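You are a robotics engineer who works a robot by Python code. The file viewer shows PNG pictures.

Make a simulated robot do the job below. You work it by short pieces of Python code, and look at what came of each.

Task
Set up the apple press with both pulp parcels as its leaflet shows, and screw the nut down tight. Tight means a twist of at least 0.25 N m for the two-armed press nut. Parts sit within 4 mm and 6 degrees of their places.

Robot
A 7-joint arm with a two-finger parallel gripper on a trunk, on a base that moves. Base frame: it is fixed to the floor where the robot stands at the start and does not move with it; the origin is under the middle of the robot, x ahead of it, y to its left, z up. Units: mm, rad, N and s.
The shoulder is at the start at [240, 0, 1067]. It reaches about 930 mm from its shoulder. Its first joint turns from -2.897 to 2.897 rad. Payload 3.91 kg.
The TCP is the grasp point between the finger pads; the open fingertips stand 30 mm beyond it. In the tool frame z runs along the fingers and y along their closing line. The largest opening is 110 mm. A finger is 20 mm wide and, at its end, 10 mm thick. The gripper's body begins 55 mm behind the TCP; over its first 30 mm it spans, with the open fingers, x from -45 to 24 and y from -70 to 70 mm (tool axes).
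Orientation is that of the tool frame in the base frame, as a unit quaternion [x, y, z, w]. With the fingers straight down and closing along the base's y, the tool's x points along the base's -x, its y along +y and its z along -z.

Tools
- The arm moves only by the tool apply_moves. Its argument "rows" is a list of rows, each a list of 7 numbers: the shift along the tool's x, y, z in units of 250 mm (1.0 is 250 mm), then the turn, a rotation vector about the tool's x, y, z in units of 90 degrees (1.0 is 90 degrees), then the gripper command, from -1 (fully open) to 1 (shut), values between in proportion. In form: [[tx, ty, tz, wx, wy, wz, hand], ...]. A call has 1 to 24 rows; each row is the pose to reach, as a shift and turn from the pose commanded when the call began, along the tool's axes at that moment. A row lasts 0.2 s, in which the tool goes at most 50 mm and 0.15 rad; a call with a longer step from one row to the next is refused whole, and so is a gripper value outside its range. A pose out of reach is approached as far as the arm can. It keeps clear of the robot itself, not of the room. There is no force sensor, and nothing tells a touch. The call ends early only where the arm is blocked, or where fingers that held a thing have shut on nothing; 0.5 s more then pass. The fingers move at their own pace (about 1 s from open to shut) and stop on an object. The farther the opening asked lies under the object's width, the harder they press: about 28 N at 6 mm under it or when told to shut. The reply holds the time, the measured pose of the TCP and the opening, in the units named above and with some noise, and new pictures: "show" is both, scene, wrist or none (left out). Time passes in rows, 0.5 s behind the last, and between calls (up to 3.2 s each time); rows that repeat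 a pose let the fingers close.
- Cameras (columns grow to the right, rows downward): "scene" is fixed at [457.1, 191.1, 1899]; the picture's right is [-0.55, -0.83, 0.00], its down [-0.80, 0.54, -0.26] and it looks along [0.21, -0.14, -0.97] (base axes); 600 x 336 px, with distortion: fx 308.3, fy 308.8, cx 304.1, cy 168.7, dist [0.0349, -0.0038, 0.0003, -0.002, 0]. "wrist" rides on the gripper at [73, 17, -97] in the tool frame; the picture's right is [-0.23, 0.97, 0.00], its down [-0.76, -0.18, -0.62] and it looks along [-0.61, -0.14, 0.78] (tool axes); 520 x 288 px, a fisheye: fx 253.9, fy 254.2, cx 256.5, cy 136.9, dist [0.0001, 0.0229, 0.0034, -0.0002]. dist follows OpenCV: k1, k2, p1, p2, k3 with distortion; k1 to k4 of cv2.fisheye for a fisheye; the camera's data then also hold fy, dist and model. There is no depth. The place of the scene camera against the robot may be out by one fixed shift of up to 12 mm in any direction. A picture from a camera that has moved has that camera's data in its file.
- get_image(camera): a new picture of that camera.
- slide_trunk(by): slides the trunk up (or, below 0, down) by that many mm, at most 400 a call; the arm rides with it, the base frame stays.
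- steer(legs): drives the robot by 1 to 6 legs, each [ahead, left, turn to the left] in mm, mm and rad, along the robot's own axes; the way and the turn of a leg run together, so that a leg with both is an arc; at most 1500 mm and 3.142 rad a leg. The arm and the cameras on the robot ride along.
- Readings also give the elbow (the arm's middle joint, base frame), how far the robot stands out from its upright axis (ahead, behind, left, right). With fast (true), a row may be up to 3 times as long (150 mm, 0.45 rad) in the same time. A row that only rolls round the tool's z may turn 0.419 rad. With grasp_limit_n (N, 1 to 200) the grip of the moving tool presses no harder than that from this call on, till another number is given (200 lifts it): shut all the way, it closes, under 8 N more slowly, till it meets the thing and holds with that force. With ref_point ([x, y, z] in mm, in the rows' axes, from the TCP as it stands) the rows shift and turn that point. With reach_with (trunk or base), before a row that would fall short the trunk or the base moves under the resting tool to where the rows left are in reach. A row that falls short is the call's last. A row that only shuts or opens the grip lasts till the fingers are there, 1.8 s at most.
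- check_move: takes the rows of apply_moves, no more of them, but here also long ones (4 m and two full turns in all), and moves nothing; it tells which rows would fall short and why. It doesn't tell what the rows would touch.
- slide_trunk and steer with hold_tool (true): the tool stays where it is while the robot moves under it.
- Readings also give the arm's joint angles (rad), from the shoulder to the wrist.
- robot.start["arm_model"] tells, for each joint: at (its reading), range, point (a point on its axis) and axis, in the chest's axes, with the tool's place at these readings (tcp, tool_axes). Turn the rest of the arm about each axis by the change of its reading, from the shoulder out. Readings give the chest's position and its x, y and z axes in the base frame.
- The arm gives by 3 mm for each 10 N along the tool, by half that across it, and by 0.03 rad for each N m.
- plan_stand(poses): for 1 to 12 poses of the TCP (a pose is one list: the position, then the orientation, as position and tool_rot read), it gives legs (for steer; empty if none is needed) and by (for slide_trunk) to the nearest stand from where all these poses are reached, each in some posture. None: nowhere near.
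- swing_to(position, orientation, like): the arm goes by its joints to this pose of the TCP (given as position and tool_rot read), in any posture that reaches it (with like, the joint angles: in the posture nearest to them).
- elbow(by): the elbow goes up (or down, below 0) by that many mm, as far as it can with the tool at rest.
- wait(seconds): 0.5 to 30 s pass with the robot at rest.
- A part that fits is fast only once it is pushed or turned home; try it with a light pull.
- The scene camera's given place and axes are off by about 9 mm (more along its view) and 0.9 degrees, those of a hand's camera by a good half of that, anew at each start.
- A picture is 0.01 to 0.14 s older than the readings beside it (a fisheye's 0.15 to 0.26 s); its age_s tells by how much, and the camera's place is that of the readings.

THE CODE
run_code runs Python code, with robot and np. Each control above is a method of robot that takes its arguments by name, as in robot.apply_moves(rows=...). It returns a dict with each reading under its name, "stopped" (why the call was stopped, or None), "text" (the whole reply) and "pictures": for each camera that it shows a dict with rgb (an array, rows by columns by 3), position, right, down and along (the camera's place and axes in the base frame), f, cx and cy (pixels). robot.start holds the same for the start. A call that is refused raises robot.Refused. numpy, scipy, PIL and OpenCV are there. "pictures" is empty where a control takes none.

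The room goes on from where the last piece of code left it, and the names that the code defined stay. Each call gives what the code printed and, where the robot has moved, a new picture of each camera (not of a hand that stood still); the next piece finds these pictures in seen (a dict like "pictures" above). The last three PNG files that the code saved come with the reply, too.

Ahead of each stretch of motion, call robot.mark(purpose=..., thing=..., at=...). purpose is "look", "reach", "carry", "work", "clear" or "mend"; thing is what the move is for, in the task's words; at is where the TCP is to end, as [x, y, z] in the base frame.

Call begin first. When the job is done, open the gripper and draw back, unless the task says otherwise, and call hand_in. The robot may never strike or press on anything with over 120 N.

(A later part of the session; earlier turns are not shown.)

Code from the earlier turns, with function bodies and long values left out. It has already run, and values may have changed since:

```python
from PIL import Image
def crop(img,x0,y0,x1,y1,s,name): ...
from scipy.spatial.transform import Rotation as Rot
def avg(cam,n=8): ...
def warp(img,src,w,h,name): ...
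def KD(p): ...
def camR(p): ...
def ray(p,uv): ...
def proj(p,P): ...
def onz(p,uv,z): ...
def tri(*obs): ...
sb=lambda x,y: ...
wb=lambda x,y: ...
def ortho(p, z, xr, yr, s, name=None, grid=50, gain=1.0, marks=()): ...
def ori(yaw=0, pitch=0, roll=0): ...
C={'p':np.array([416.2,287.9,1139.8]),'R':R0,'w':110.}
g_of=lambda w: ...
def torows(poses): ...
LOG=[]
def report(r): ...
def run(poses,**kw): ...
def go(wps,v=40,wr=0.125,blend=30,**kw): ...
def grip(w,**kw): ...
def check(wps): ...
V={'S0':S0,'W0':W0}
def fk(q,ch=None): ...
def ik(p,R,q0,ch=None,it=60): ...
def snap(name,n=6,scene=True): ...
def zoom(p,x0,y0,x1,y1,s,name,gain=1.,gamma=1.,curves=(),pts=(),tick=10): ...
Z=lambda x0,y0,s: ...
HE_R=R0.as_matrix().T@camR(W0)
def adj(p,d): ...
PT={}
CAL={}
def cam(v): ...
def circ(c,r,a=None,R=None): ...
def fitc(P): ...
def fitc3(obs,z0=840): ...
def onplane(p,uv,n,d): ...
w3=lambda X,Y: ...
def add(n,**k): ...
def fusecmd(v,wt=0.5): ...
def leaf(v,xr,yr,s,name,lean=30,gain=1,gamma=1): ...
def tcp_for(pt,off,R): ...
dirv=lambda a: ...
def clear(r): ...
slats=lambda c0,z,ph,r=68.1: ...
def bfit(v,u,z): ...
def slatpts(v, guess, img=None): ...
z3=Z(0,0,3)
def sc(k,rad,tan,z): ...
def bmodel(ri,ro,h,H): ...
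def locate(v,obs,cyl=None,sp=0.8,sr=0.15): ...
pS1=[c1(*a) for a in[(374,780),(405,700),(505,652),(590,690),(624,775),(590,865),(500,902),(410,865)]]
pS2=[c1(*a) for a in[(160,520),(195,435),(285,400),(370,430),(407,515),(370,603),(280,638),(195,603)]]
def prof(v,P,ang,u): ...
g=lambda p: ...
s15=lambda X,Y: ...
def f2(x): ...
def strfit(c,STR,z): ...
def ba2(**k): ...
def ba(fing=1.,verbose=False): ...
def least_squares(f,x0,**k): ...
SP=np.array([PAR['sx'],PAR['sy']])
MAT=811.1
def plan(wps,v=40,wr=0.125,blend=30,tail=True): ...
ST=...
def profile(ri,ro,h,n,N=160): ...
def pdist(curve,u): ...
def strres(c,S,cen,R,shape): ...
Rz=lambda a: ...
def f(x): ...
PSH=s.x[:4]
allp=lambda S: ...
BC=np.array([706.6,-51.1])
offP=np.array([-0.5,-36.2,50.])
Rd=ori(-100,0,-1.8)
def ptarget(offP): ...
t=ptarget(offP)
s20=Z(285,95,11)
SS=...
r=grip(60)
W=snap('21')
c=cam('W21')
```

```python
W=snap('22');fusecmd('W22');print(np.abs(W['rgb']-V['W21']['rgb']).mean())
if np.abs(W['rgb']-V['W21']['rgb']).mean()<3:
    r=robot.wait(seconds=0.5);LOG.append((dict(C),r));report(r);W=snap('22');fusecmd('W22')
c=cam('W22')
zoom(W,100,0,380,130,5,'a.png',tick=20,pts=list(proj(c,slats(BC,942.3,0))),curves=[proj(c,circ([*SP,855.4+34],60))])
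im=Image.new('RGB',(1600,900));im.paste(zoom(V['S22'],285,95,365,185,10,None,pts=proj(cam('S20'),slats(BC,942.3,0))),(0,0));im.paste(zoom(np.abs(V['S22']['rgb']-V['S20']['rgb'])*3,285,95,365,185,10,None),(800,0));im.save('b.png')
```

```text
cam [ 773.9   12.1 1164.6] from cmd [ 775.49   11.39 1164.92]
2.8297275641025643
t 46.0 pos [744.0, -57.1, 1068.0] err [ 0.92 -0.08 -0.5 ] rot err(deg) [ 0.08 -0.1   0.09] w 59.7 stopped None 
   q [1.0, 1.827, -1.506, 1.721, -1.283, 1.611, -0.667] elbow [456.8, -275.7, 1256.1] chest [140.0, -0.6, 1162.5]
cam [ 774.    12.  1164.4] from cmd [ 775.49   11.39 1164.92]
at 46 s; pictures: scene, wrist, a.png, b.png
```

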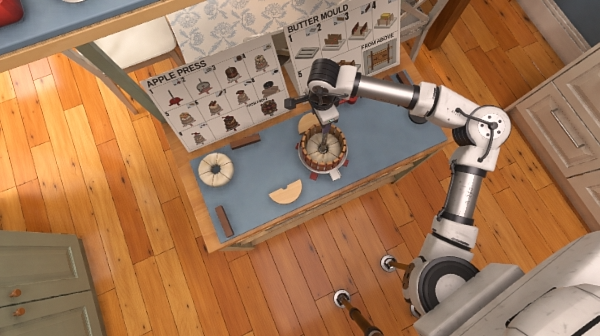

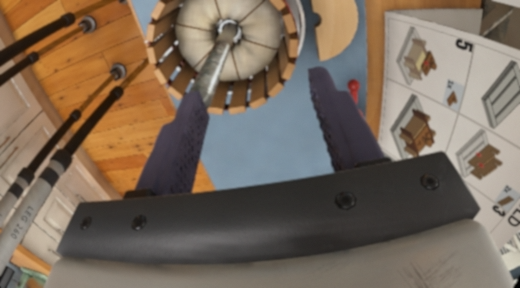

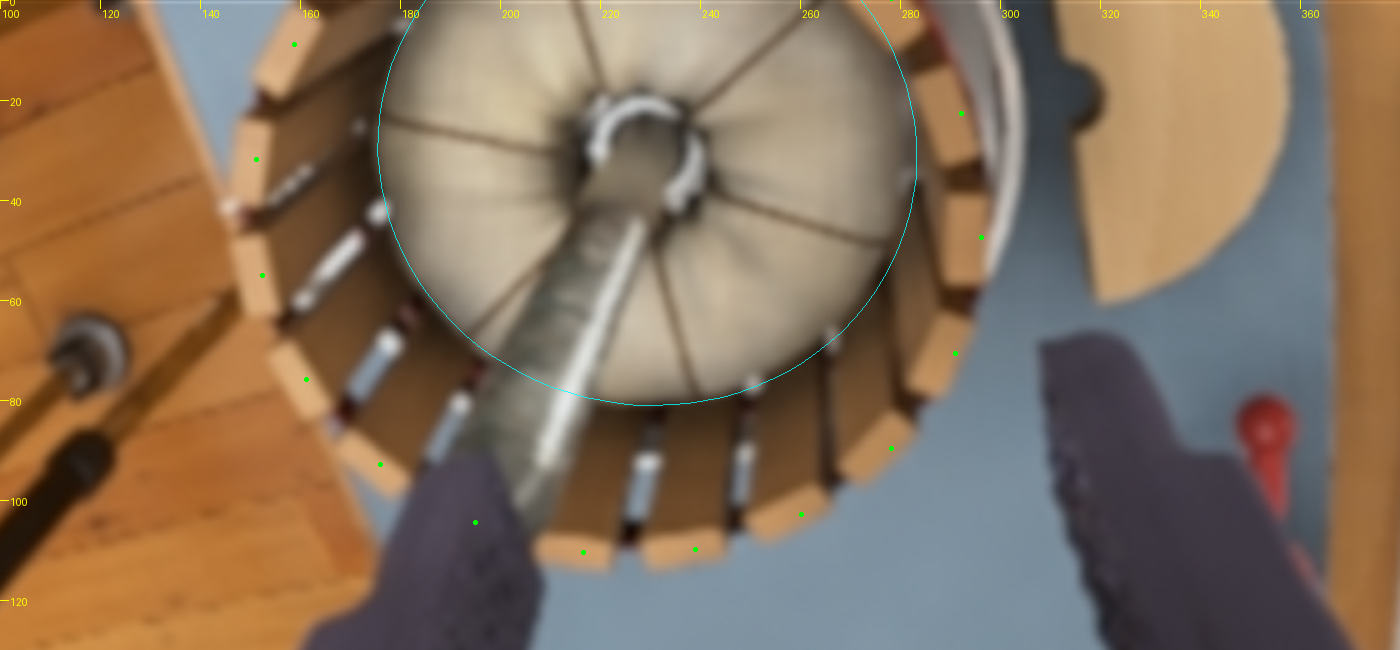

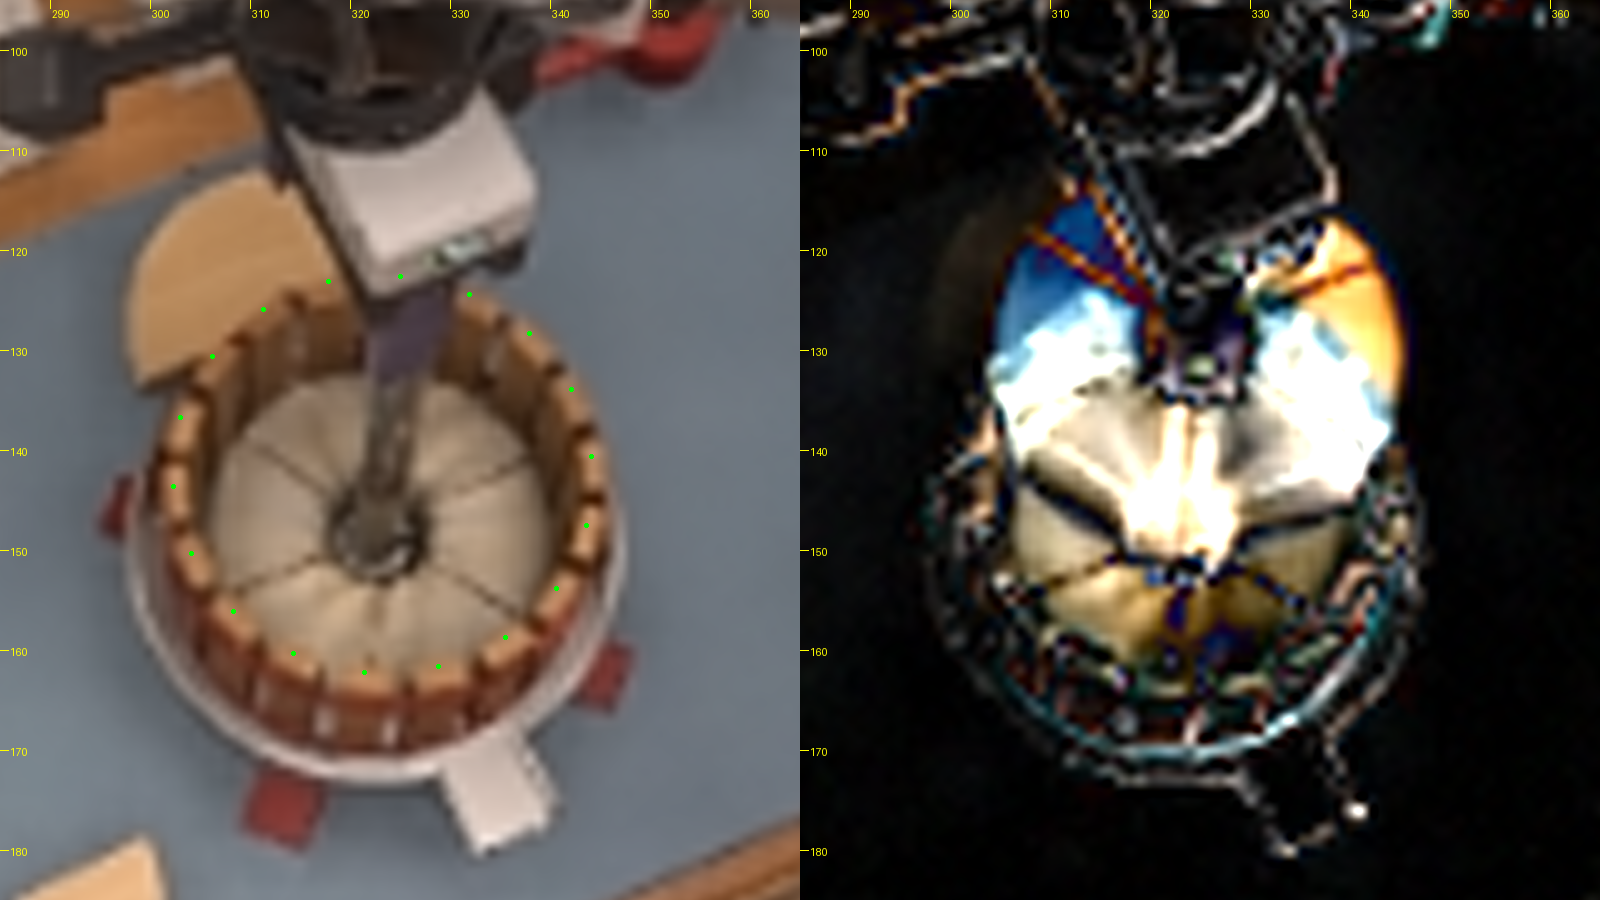

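```python
a22=Z(100,0,5)
locate('W22',[('h2R',a22(1098,306)),('ballL',a22(1266,426)),('h2nL',a22(1062,60))],cyl=[a22(618,185),a22(575,290),a22(545,370),a22(518,440)])
bk22=[a22(*a) for a in[(288,47),(252,160),(256,276),(300,381),(372,463),(575,552),(686,549),(789,514),(877,448),(940,354),(965,239),(947,116)]]
bx=bfit('W22',bk22,942.3)
S22={80.5:[a22(580,10),a22(598,70)],20.5:[a22(710,98),a22(790,28)],-39.5:[a22(735,198),a22(860,238)],-99.5:[a22(663,280),a22(692,375)],-159.5:[a22(530,280),a22(485,322)],139.5:[a22(530,152),a22(410,127)]}
print('parcel',strfit(cam('W22'),S22,892))
print('collar',fitc(onz(cam('W22'),[a22(*a) for a in[(598,152),(612,118),(643,102),(675,115),(697,160),(677,203)]],875.7)))
print('tray rim r',np.linalg.norm(onz(cam('W22'),[a22(1000,0),a22(1025,120),a22(1005,240)],876.7)[:,:2]-SP,axis=1))
S21={80.5:[a22(500,15),a22(545,150)],20.5:[a22(700,195),a22(840,78)],-39.5:[a22(740,335),a22(880,388)],-99.5:[a22(640,440),a22(678,560)],-159.5:[a22(450,438),a22(410,478)],139.5:[a22(470,262),a22(310,227)]}
CAL['c']['W21']=CAL['c']['W22']
for zz in(945,950,955): print(zz,strfit(cam('W21'),S21,zz))
bfit('W21',[a22(*a) for a in[(300,40),(262,158),(980,238),(960,116),(955,350)]],942.3)
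```

```text
W22 tcp [ 743.21  -57.15 1067.2 ] tcp-cmd [ 0.14 -0.13 -1.3 ] rot-cmd [-0.04 -0.27  0.1 ] res [-1.18 -0.3  -0.94 -0.62 -0.21 -0.72  0.12 -0.44  0.91 -0.53  1.13  0.83  4.05  0.88 -1.39 -2.39]
free [705.41 -51.38  67.15   0.18] -0.18904061288651225
x,y,phase,z [704.71 -51.98  -0.21 939.49] 0.21229473881435898
parcel [704.82 -52.74   1.4    0.52]
collar [706.31 -53.61  12.23   0.72]
tray rim r [86.39 86.35 86.13]
945 [701.71 -59.43   0.18   0.59]
950 [703.37 -57.88   0.18   0.58]
955 [705.03 -56.34   0.18   0.56]
free [707.86 -51.61  67.24   0.19] -0.3356033834017126
x,y,phase,z [707.21 -52.24  -0.37 939.42] 0.293251878171506
at 46 s; pictures: none, as the robot has not moved
```

```python
locate('W22',[('h2R',a22(1098,306)),('ballL',a22(1266,426)),('h2nL',a22(1062,60))])
bx=bfit('W22',bk22,942.3);print('parcel',strfit(cam('W22'),S22,892))
print('collar',fitc(onz(cam('W22'),[a22(*a) for a in[(598,152),(612,118),(643,102),(675,115),(697,160),(677,203)]],875.7)))
CAL['c']['W21']=CAL['c']['W22']
zoom(V['W21'],145,0,305,125,9,'a.png');zoom(V['W22'],145,0,305,125,9,'b.png',curves=[proj(cam('W22'),circ([*SP,z],8)) for z in(880,920,960,1000,1030)])
s22=Z(285,95,10)
g=proj(cam('S22'),slats(BC,942.3,0));zoom(V['S22'],295,115,352,175,18,'c.png',pts=g)
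```

```text
W22 tcp [ 743.17  -56.81 1067.92] tcp-cmd [ 0.09  0.21 -0.58] rot-cmd [ 0.09 -0.14  0.07] res [-0.32  0.2  -0.2  -0.12  0.71 -0.06  0.26  0.05 -0.01 -0.01  0.17  0.23]
free [704.8  -50.88  67.43   0.17] -0.1483433254837682
x,y,phase,z [704.36 -51.28  -0.18 940.35] 0.203651892949799
parcel [704.18 -52.16   1.41   0.53]
collar [705.65 -52.98  12.26   0.72]
at 46 s; pictures: a.png, b.png, c.png
```

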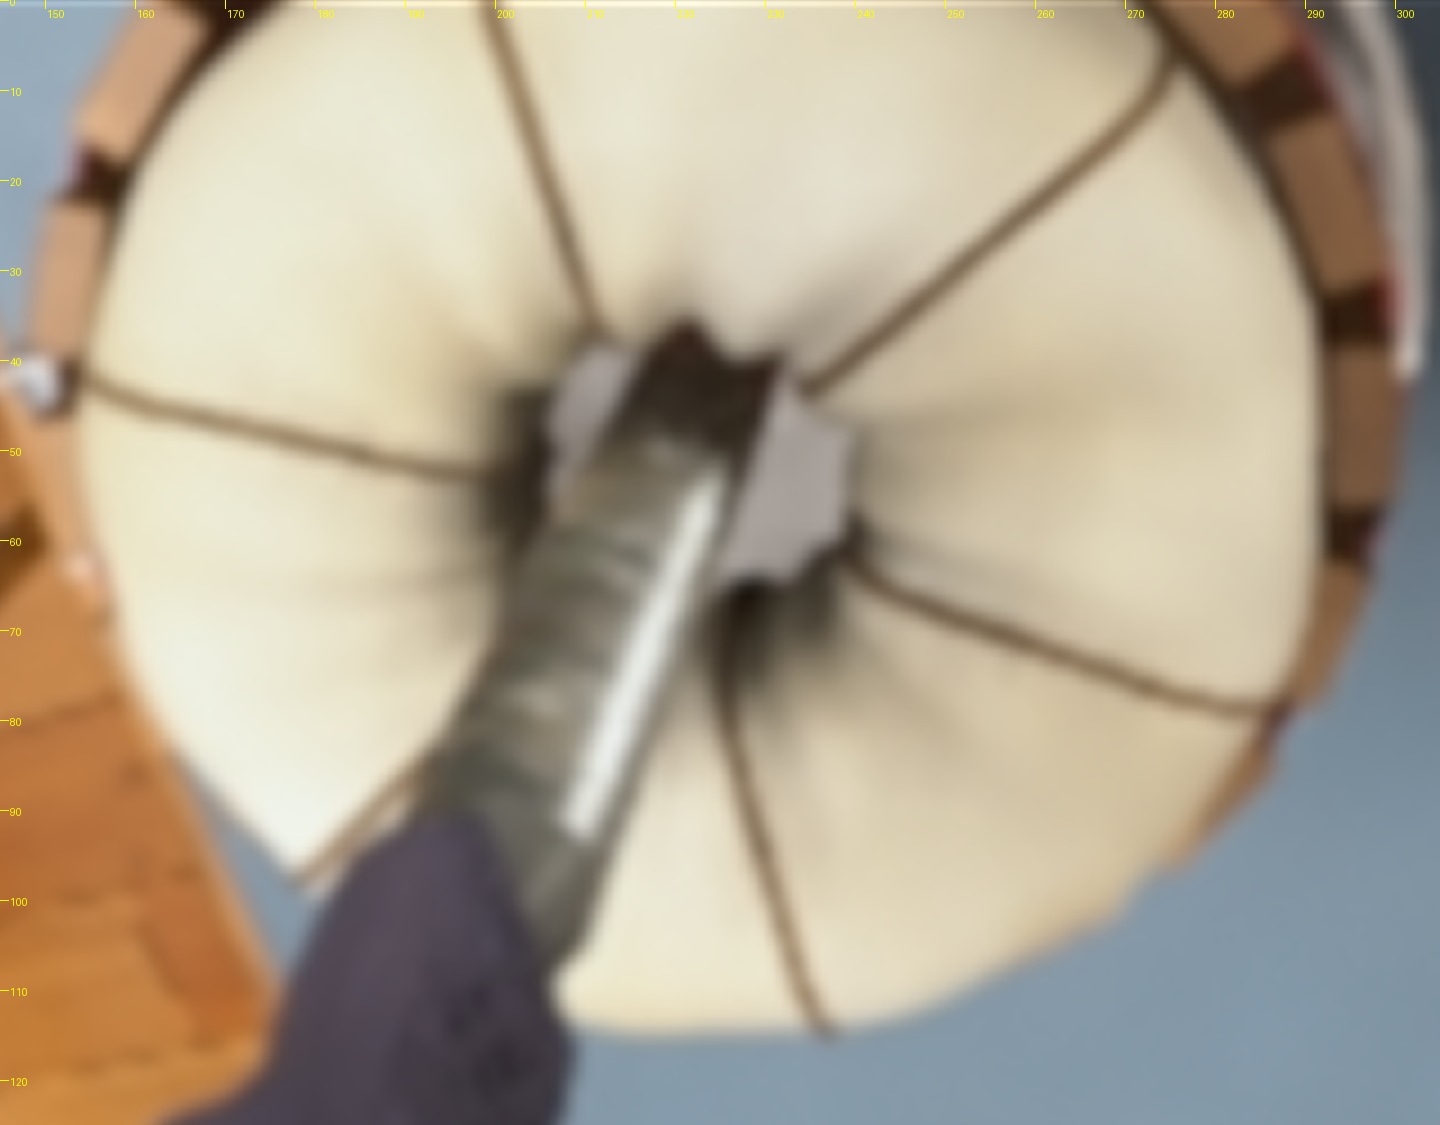

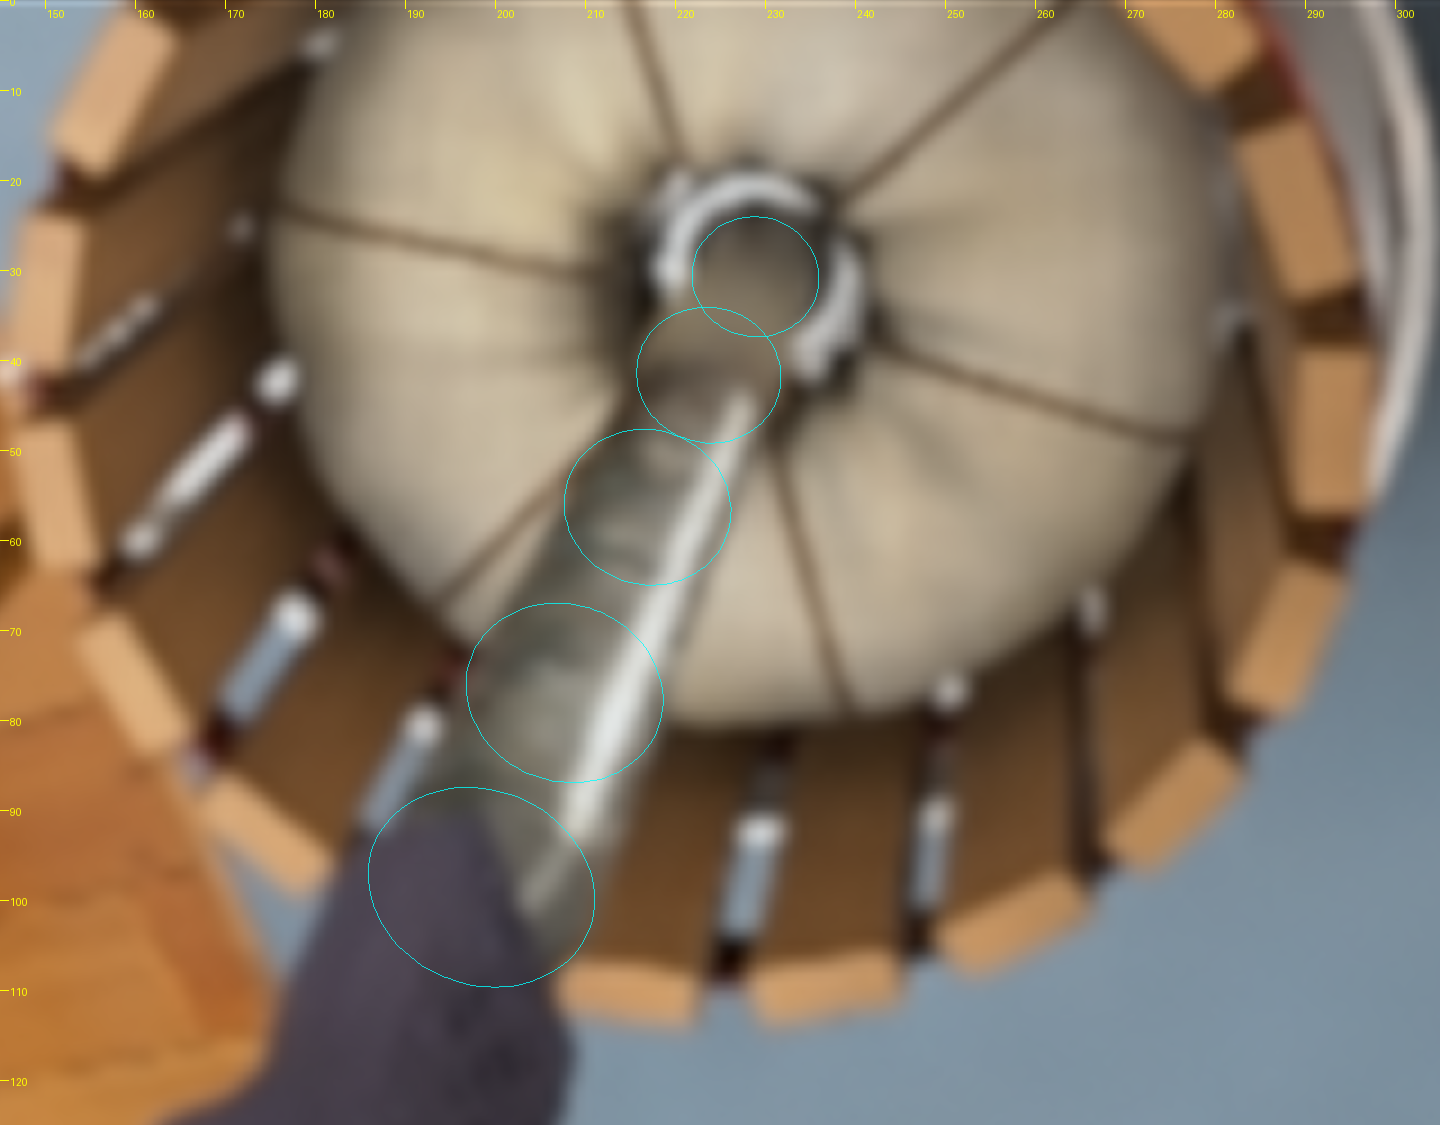

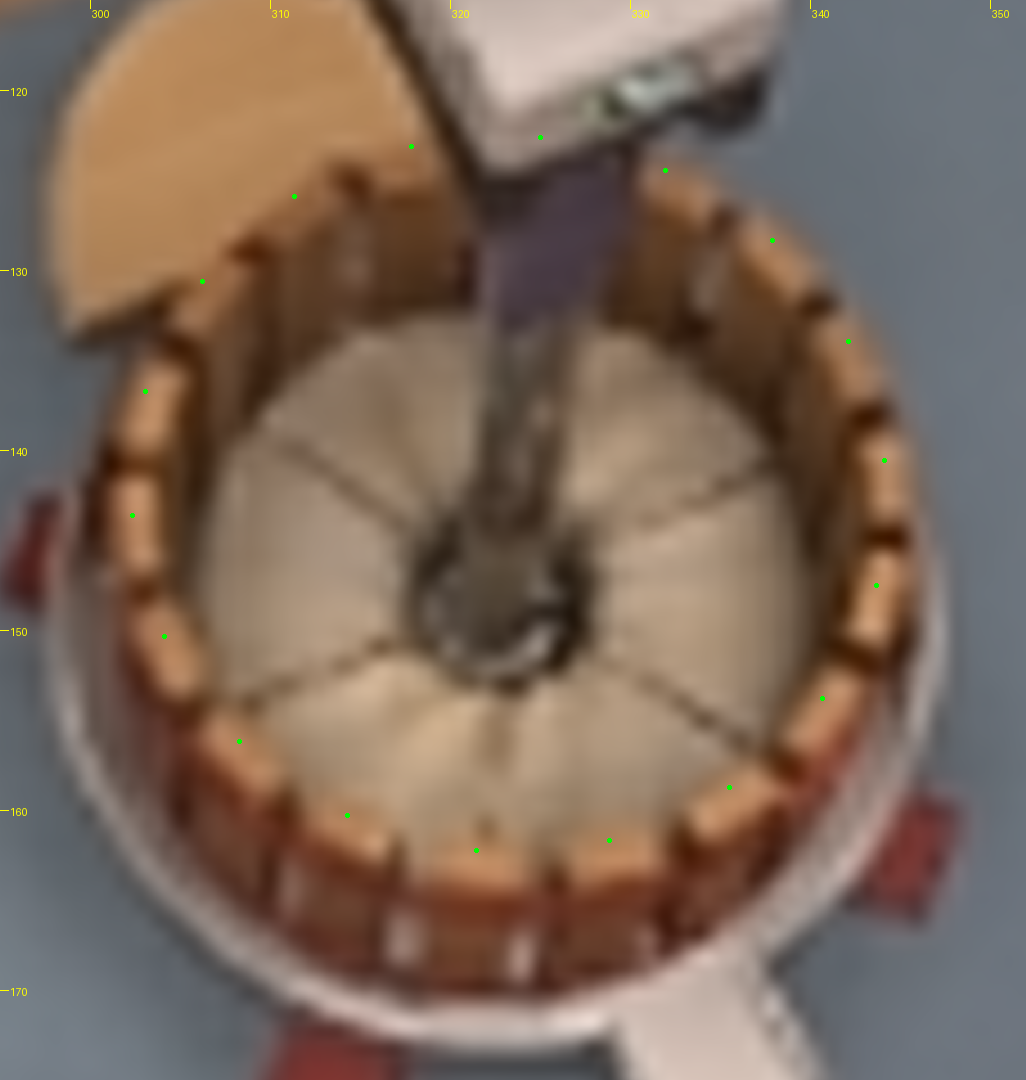

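```python
a21=Z(145,0,9)
S21={80.5:[a21(*a) for a in[(492,15),(540,165),(590,315)]],20.5:[a21(*a) for a in[(815,385),(900,318),(1010,222),(1120,125),(1165,70)]],-39.5:[a21(*a) for a in[(885,592),(980,630),(1100,675),(1200,706),(1275,708)]],-99.5:[a21(*a) for a in[(728,720),(760,840),(795,960),(825,1035)]],-159.5:[a21(*a) for a in[(400,785),(350,830),(300,880)]],139.5:[a21(*a) for a in[(470,475),(350,455),(250,428),(150,408),(90,380)]]}
def pose6(c,S,x0):
    s=least_squares(lambda x:strres(c,S,x[:3],Rot.from_rotvec(np.radians(x[3:])),PSH),x0,loss='soft_l1');sd=np.sqrt(np.diag(np.linalg.inv(s.jac.T@s.jac)))*np.std(s.fun);print(s.x,sd,np.std(s.fun));return s.x
pose6(cam('W21'),S21,[706,-51,925,0,0,0]);pose6(cam('W18'),ST['W18'],[695,272,811,0,0,0])
P2=fitc(onz(cam('S0'),pS2,830))[:2];print(P2, fitc(onz(cam('S0'),pS1,830)))
S2_={-99.5:[z3(1311,50),z3(1307,120)],-159.5:[z3(1180,18),z3(1135,52)],-39.5:[z3(1412,5),z3(1440,30)]}
print(strfit(cam('W16'),S2_,848))
```

```text
[710.38 -51.84 933.7   -0.83  -1.69   0.37] [0.6  0.61 1.44 0.55 0.56 0.16] 0.388548910773515
[694.82 271.83 810.93  -0.44   0.66   1.03] [0.29 0.28 0.38 0.36 0.4  0.17] 0.6448883564715647
[868.99 293.32] [695.37 271.97  61.19   0.97]
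[867.77 294.18  -0.49   0.34]
at 46 s; pictures: none, as the robot has not moved
```

```python
P2=np.array([868.3,293.8]);Rp=ori(-100);t=np.r_[P2,861.8]+36.4*dirv(-10)
robot.mark(purpose='reach',thing='second pulp parcel',at=list(map(float,t)))
ps=plan([((765,-5,1080),Rp,62),(t+[-5,-10,75],Rp,62),(t+[0,0,35],Rp,62,30),(t,Rp,62,20)],v=44,blend=25)
r=run(ps+[(ps[-1][0],ps[-1][1],0)]);clear(r)
W=snap('23');fusecmd('W23')
zoom(W,0,0,520,220,3,'a.png',tick=20,pts=allp(ST['W18']));leaf('W23',(0,260),(0,160),6,'b.png',gamma=0.8)
```

```text
t 49.1 pos [901.1, 285.3, 881.9] err [-3.05 -2.18 20.1 ] rot err(deg) [-0.07  0.09  0.02] w 62.7 stopped None 
   q [-0.312, 1.485, -1.749, 0.192, -1.414, 1.456, -0.892] elbow [570.0, 143.9, 1124.0] chest [139.9, -0.4, 1159.9]
forearm axis to spindle top 247.15518950125085 [-83.79 217.53  82.13] wrist [ 901.41  285.56 1086.9 ]
cam [929.5 355.5 978.6] from cmd [933.57 356.42 958.8 ]
at 49 s; pictures: scene, wrist, a.png, b.png
```

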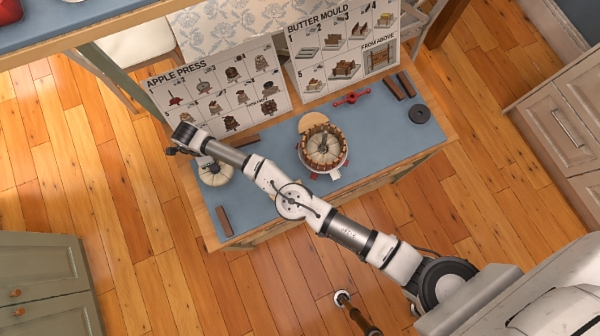

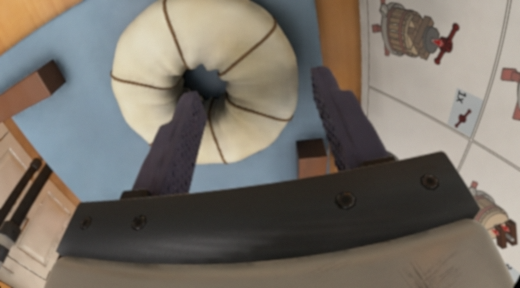

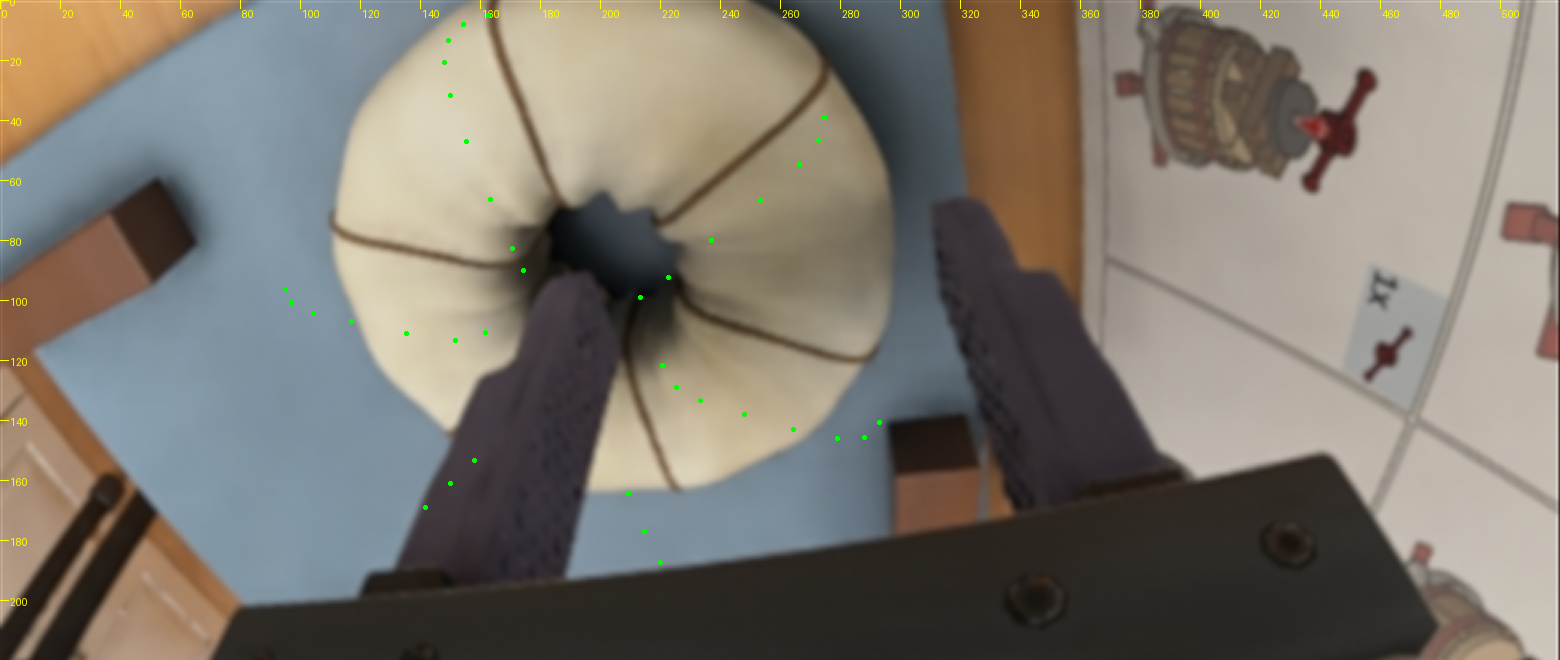

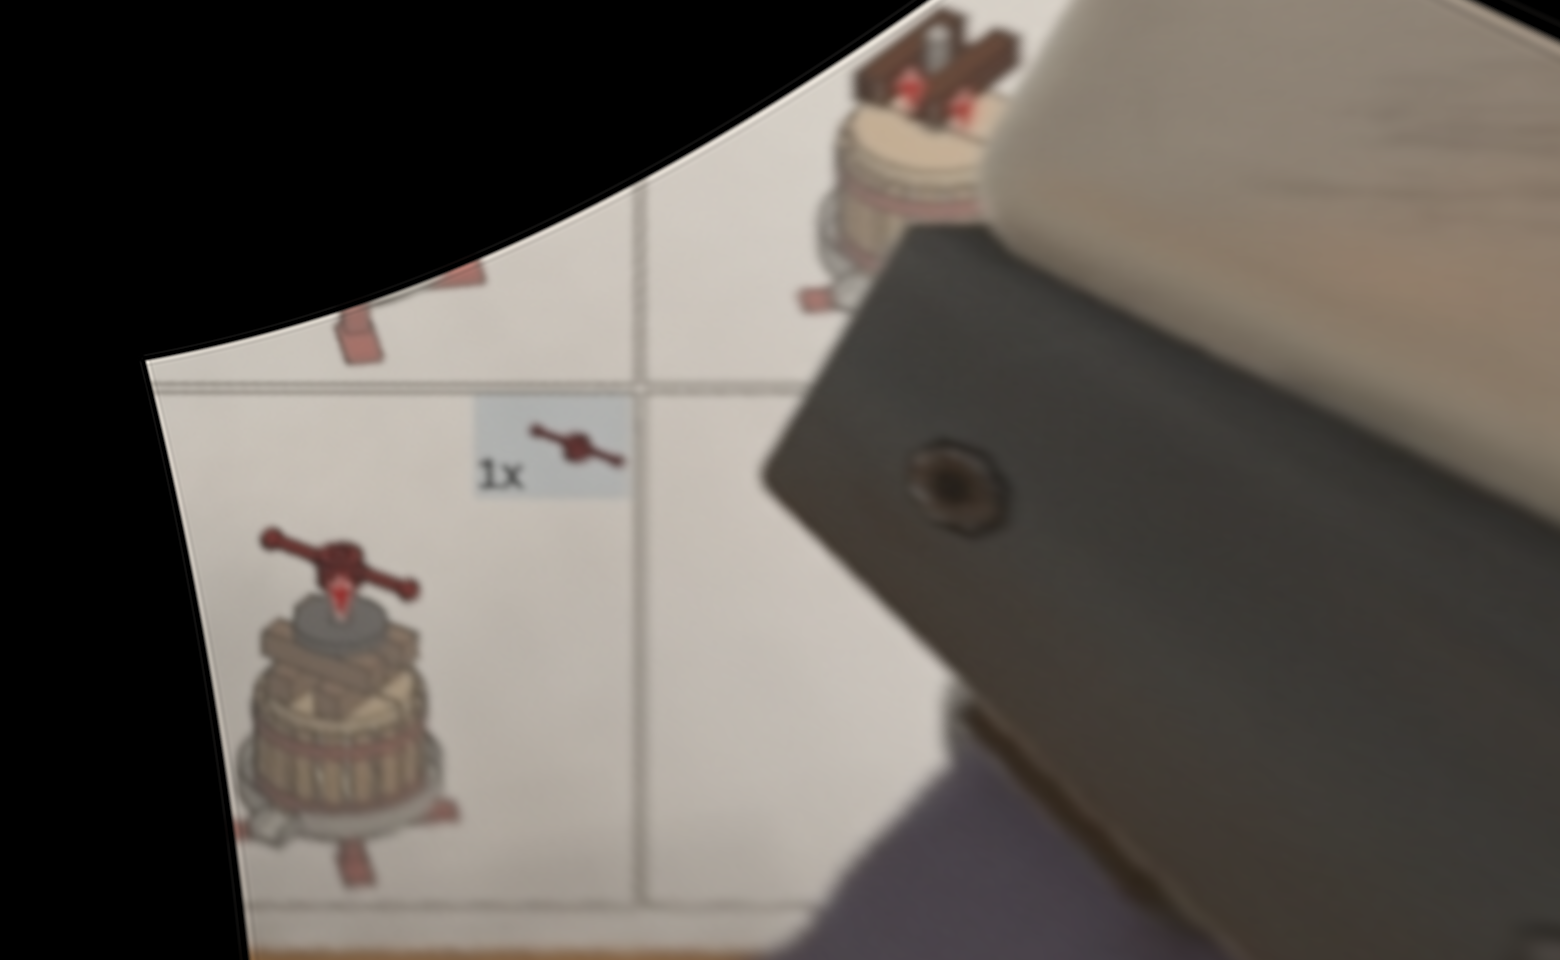

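```python
print(LOG[-1][1]['text'])
S23={80.5:[z3(510,85),z3(545,170)],20.5:[z3(695,197),z3(785,122)],-39.5:[z3(730,321),z3(825,353)],-99.5:[z3(640,400),z3(667,468)],139.5:[z3(470,263),z3(380,244)]}
p2=strfit(cam('W23'),S23,848);print(p2)
Rm=camR(V['W23'])@HE_R.T;tcp=V['W23']['position']-Rm@[73,17,-97];print(tcp,Rm.T@(np.r_[p2[:2],811]-tcp));r=LOG[-1][1];print(fk(r['joint angles'],r['chest position'])[0]);print([p[0] for p in ps[-6:]])
print('A',onz(cam('W23'),[z3(160,176),z3(198,244)],MAT),onz(cam('W23'),[z3(109,213),z3(153,284)],833.5),PT['bAfl'],PT['bAfr'],'B',onz(cam('W23'),[z3(889,420),z3(966,413)],MAT),PT['bBnlb'])
```

```text
clock: 49.1
position: [901.1, 285.3, 881.9]
tool_rot: [0.766, 0.643, -0.001, 0.0]
gripper_width: 62.7
joint angles: [-0.312, 1.485, -1.749, 0.192, -1.414, 1.456, -0.892]
elbow: [570.0, 143.9, 1124.0]
out of reach, approached as far as the arm can: row 13 (row 13: the arm is stretched; short by 8.0 mm and 0.0 rad)
joints allow a turn about the tool's z of: [3.84, -2.094]
trunk travel left (down, up): [-676.0, 6.0]
robot x, y, heading: [-0.6, 1.0, -0.0]
stands out: [960.0, 340.0, 382.0, 340.0]
chest position: [139.9, -0.4, 1159.9]
chest axes: [[1.0, 0.0, 0.0001], [0.0, 1.0, 0.0], [-0.0001, 0.0, 1.0]]
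[867.29 294.13   0.58   0.52]
[900.54 285.86 881.82] [  2.51 -34.1   70.86]
[900.37 283.75 880.85]
[array([894.67, 268.04, 940.23]), array([901.82, 282.82, 915.43]), array([904.04, 287.27, 890.79]), array([904.15, 287.48, 874.25]), array([904.15, 287.48, 864.67]), array([904.15, 287.48, 861.8 ])]
A [[751.82 366.52 811.1 ]
 [748.11 343.95 811.1 ]] [[751.5  366.56 833.5 ]
 [748.31 344.12 833.5 ]] [750.99 365.56 833.59] [747.56 343.65 833.61] B [[906.59 209.57 811.1 ]
 [928.16 203.62 811.1 ]] [905.76 208.68 811.09]
at 49 s; pictures: none, as the robot has not moved
```

```python
print(robot.check_move(rows=[[0,0,0,0,0,0,g_of(62)]])['text'])
for dz in(4,8,12): print(dz,robot.check_move(rows=[[0,dz/250,0,0,0,0,g_of(62)]])['text'])
C['p']=np.array([900.7,285.2,881.6]);C['R']=ori(-100);C['w']=62
P2=np.array([867.4,294.1]);Rp=ori(-130);t=np.r_[P2,861.3]+36.4*dirv(-40)
r=check([(np.r_[P2,876]+35*dirv(-25),ori(-115)),(t,Rp),(t+[0,0,50],Rp),((770,60,1102),Rp),((730,-72,1102),ori(-130,0,-4)),((730,-72,1068),ori(-130,0,-4))])
```

```text
every row is in reach
4 would fall short: row 1 (row 1: the arm is stretched; short by 3.0 mm and 0.0 rad; the last pose is in reach with the trunk moved by -50.0 mm; with reach_with the robot looks for a place from which the rows are in reach)
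8 would fall short: row 1 (row 1: the arm is stretched; short by 8.0 mm and 0.0 rad; no clear posture reaches the last pose from here; it does with the base 100.0 mm ahead and 0.0 to the left; it does with the tool turned by [0.297, -0.436, 0.0] rad about the base axes; with reach_with the robot looks for a place from which the rows are in reach)
12 would fall short: row 1 (row 1: the arm is stretched; short by 12.0 mm and 0.0 rad; no clear posture reaches the last pose from here; it does with the base 100.0 mm ahead and 0.0 to the left; it does with the tool turned by [0.297, -0.436, 0.0] rad about the base axes; with reach_with the robot looks for a place from which the rows are in reach)
every row is in reach
at 49 s; pictures: scene, wrist
```

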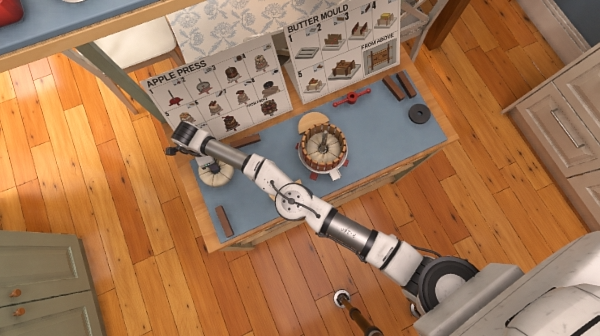

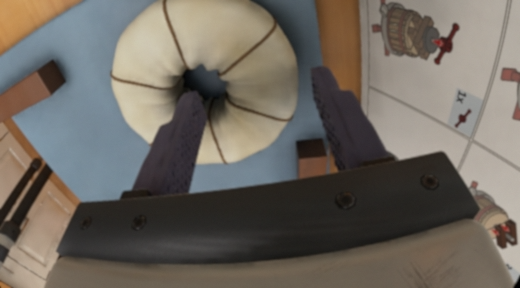

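```python
robot.mark(purpose='reach',thing='second pulp parcel',at=list(map(float,t)))
wp=[(np.r_[P2,z]+rr*dirv(a),ori(a-90)) for a,rr,z in((-20,35,880.5),(-27,35.8,877),(-34,36.2,871),(-40,36.4,861.3))]
ps=plan(wp,v=10,wr=0.125,blend=0)
r=run(ps+[(ps[-1][0],ps[-1][1],0)]);clear(r)
W=snap('24',scene=False);fusecmd('W24')
zoom(W,70,0,330,200,5.5,'a.png',pts=allp(ST['W18']))
```

```text
t 52.1 pos [895.1, 270.3, 861.8] err [-0.18 -0.4   0.5 ] rot err(deg) [-0.26  0.01 -0.05] w 48.9 stopped None 
   q [-0.148, 1.47, -1.71, 0.492, -1.499, 1.419, -0.23] elbow [590.8, 86.1, 1118.1] chest [139.4, -0.6, 1162.2]
forearm axis to spindle top 193.45661719638147 [-82.72 157.22  76.58] wrist [ 895.13  271.22 1066.8 ]
cam [956.1 317.3 958.4] from cmd [955.23 315.7  958.3 ]
at 52 s; pictures: scene, wrist, a.png
```

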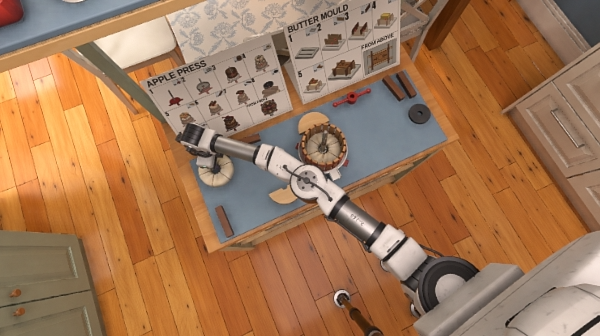

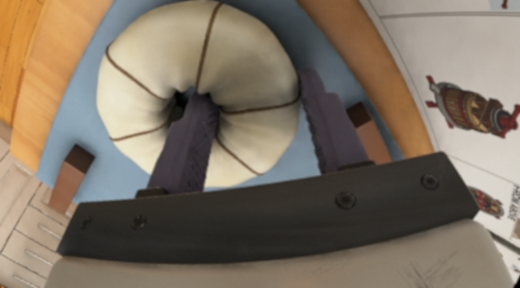

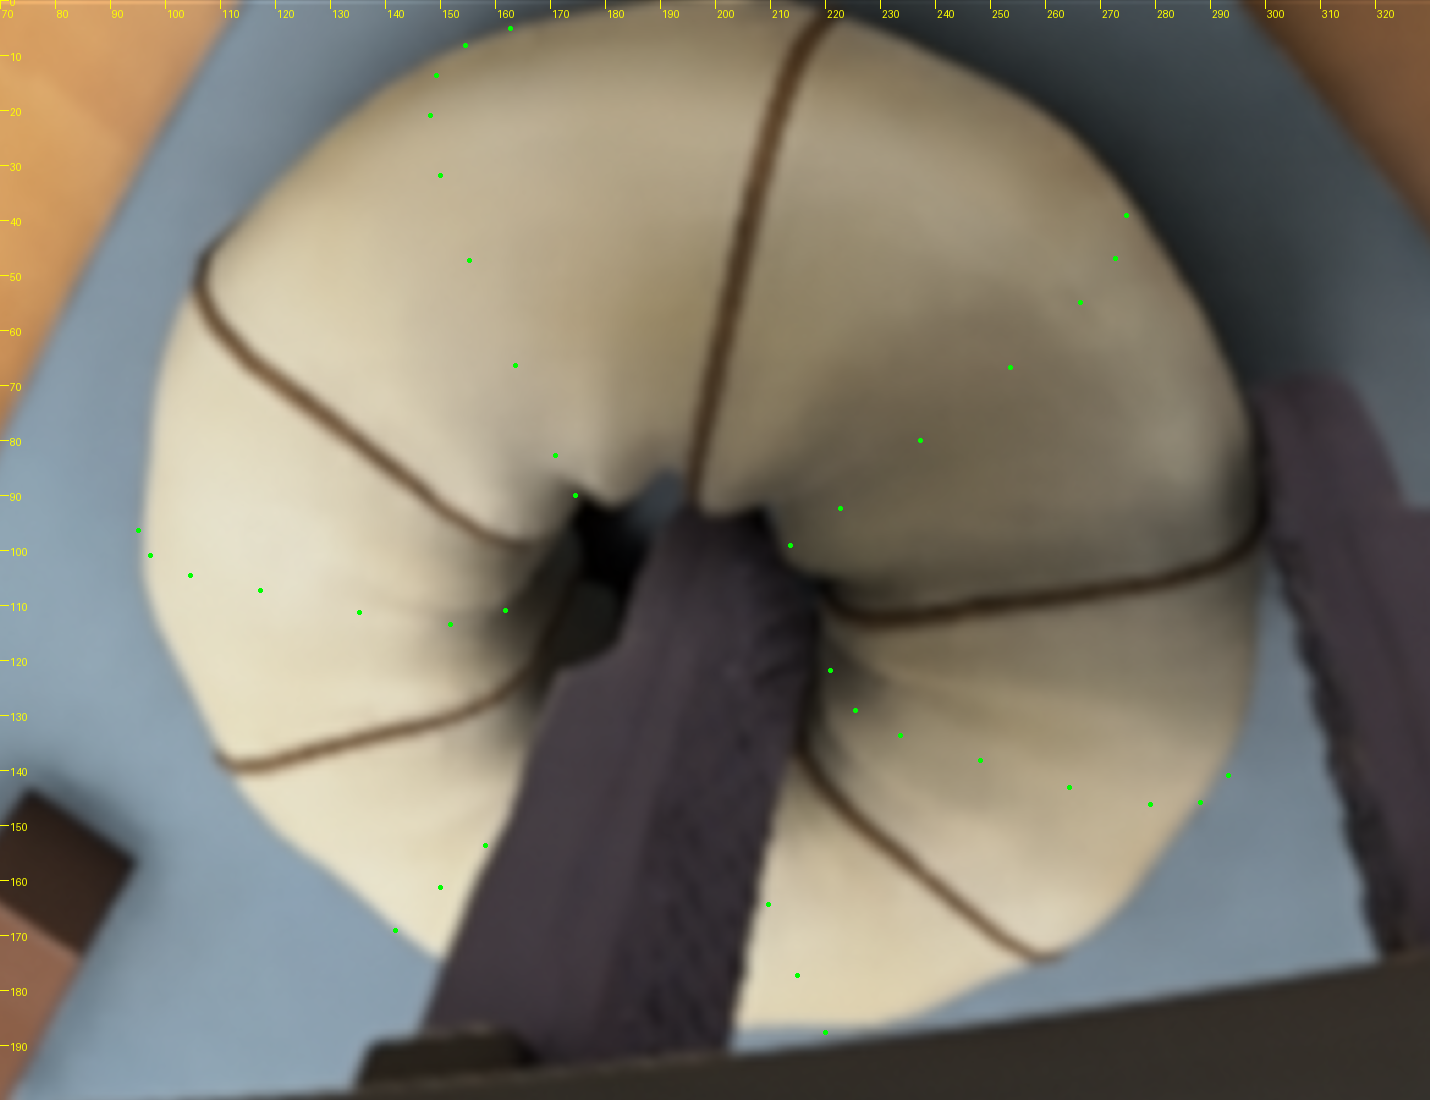

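```python
BC=np.array([704.5,-51.1]);Rd=ori(-130,0,-3.4);aim=np.r_[BC,0]-3.0*dirv(-40)
offP=np.array([-0.3,-36.2,50.4]);t=tcp_for(aim,offP,Rd);t[2]=1068;print(aim,t)
robot.mark(purpose='carry',thing='second pulp parcel into the basket',at=list(map(float,t)))
r=go([(C['p']+[-2,-1,40],None,None,22),((810,130,1075),None),((770,35,1103),Rd),((t[0],t[1],1103),Rd),(t,Rd,None,18)],v=38,blend=25);clear(r)
W=snap('25');fusecmd('W25');c=cam('W25')
zoom(W,0,0,520,220,3,'a.png',tick=20,pts=list(proj(c,[PT[k] for k in('h2R','h2nL','ballL','ballR','nut','butBL','washer','blkCb','blkDb')])))
zoom(V['S25'],285,95,365,185,11,'b.png')
```

```text
[702.2  -49.17   0.  ] [ 732.37  -74.09 1068.  ]
t 56.2 pos [731.9, -74.4, 1068.6] err [-0.47 -0.31  0.6 ] rot err(deg) [-0.01  0.05  0.21] w 48.9 stopped None 
   q [1.045, 1.766, -1.45, 1.73, -1.3, 1.667, -0.164] elbow [446.8, -284.5, 1237.3] chest [139.7, -0.6, 1162.2]
forearm axis to spindle top 239.24796915065508 [  6.35 -50.74 233.72] wrist [ 741.42  -82.16 1273.23]
cam [ 798.3  -30.5 1164.2] from cmd [ 796.7   -32.78 1163.82]
at 56 s; pictures: scene, wrist, a.png, b.png
```

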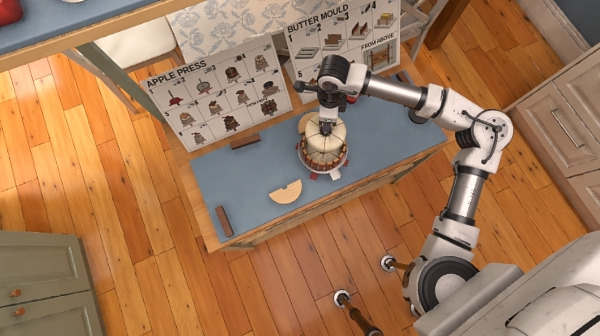

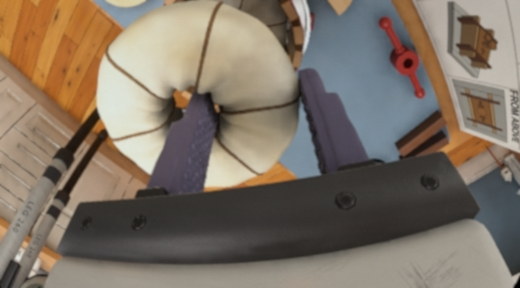

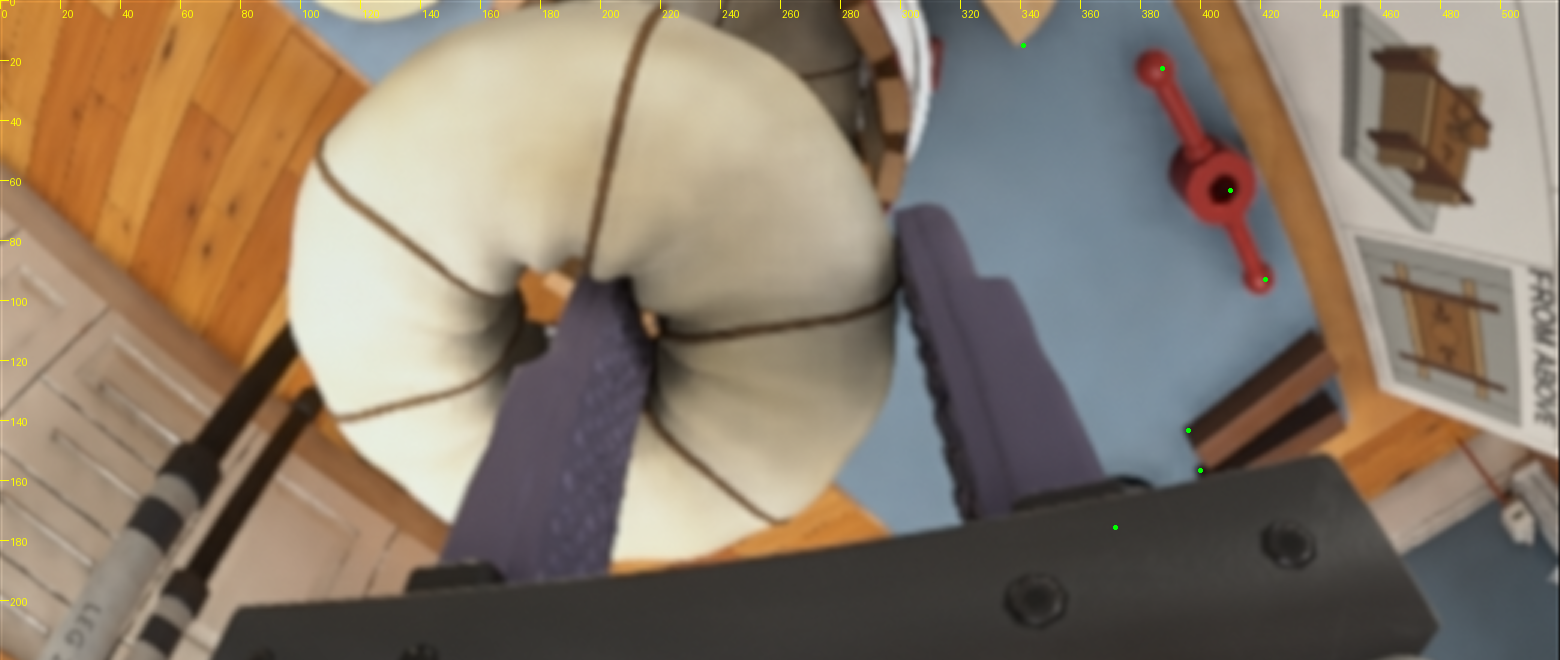

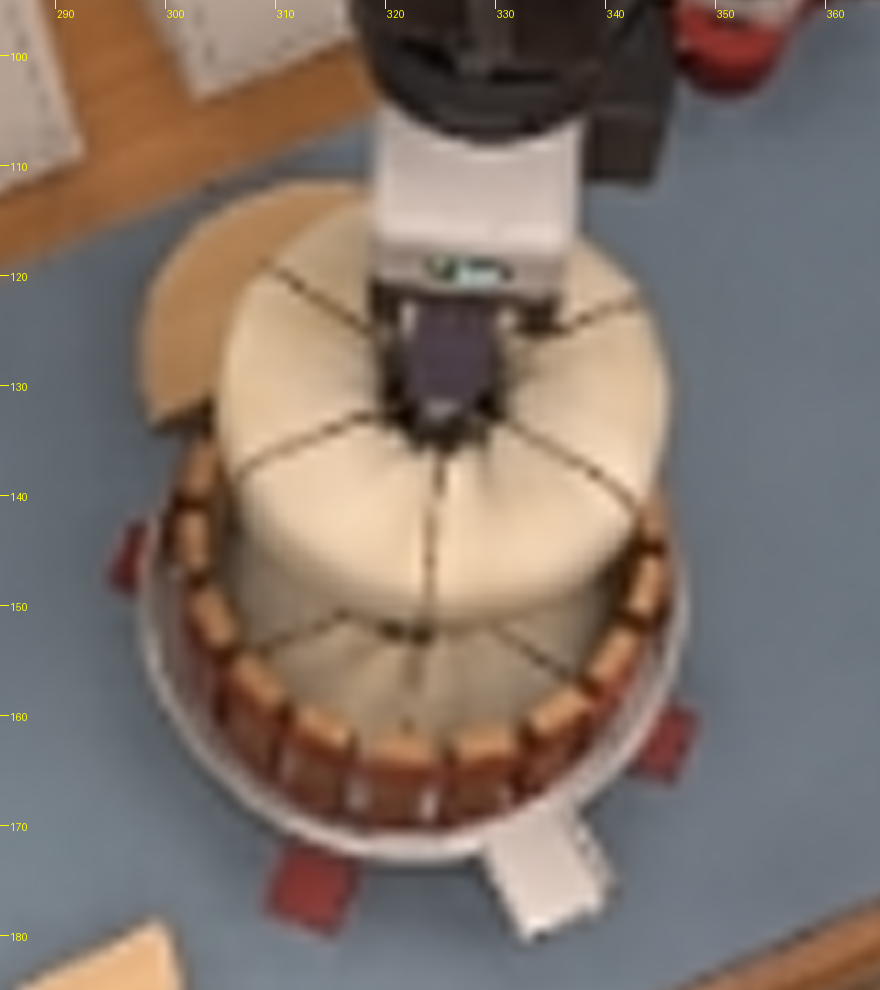

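```python
locate('W25',[('h2R',z3(1018,47)),('ballL',z3(1156,69)),('nut',z3(1223,189)),('ballR',z3(1259,278)),(slats(BC,942,0)[16],z3(893,103)),(slats(BC,942,0)[17],z3(875,38))])
r=LOG[-1][1];print('fk',fk(r['joint angles'],r['chest position'])[0]-C['p'])
print('bottom centre',V['W25']['tcp']+V['W25']['Rt'].apply(offP),'top centre',V['W25']['tcp']+V['W25']['Rt'].apply(offP-[0,0,37]))
SS={20.5:[s20(282,275),s20(350,320)],-99.5:[s20(570,326),s20(620,306)],-159.5:[s20(530,433),s20(598,473)],139.5:[s20(437,485),s20(429,575)],80.5:[s20(350,420),s20(278,452)]}
print('scene top centre',strfit(cam('S25'),SS,1056.8),'wanted',t+Rd.apply(offP-[0,0,37]))
```

```text
W25 tcp [ 734.32  -73.15 1069.45] tcp-cmd [1.96 0.94 1.45] rot-cmd [-0.26 -0.11  0.17] res [ 0.19 -0.07  0.55  0.16  0.86  1.03  0.53  0.66  1.89  1.55 -2.65 -3.03  0.29 -0.34 -1.83  0.07  1.52  1.18]
fk [-0.07  0.08  1.87]
bottom centre [ 704.17  -48.54 1021.12] top centre [ 705.79  -49.78 1058.06]
scene top centre [704.48 -50.     0.28   0.56] wanted [ 703.88  -50.58 1056.77]
at 56 s; pictures: none, as the robot has not moved
```

```python
C['p']=C['p']+[1.6,0.7,0.7]
run([(t,Rd,0)])
r=grip(60)
r=robot.wait(seconds=0.5);LOG.append((dict(C),r))
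W=snap('26');fusecmd('W26');c=cam('W26')
zoom(W,140,0,440,135,5,'a.png',tick=20,pts=list(proj(c,slats(BC,942.3,0)))+list(proj(c,[PT[k] for k in('h2R','ballL','ballR','nut')])),curves=[proj(c,circ([*SP,z],8)) for z in(930,980,1030)])
zoom(V['S26'],295,115,352,175,18,'b.png',pts=proj(cam('S20'),slats(BC,942.3,0)))
```

```text
t 56.9 pos [731.9, -73.3, 1068.1] err [-0.47  0.79  0.1 ] rot err(deg) [-0.01  0.05  0.21] w 48.9 stopped None 
   q [1.051, 1.765, -1.45, 1.738, -1.3, 1.665, -0.162] elbow [447.1, -288.4, 1235.6] chest [139.7, -0.6, 1162.2]
t 57.7 pos [732.0, -73.3, 1068.2] err [-0.37  0.79  0.2 ] rot err(deg) [-0.11 -0.    0.31] w 59.7 stopped None 
   q [1.049, 1.765, -1.45, 1.737, -1.3, 1.665, -0.162] elbow [447.1, -288.4, 1235.6] chest [139.4, -0.6, 1162.2]
cam [ 794.6  -31.9 1165.1] from cmd [ 796.7   -32.78 1163.82]
at 58 s; pictures: scene, wrist, a.png, b.png
```

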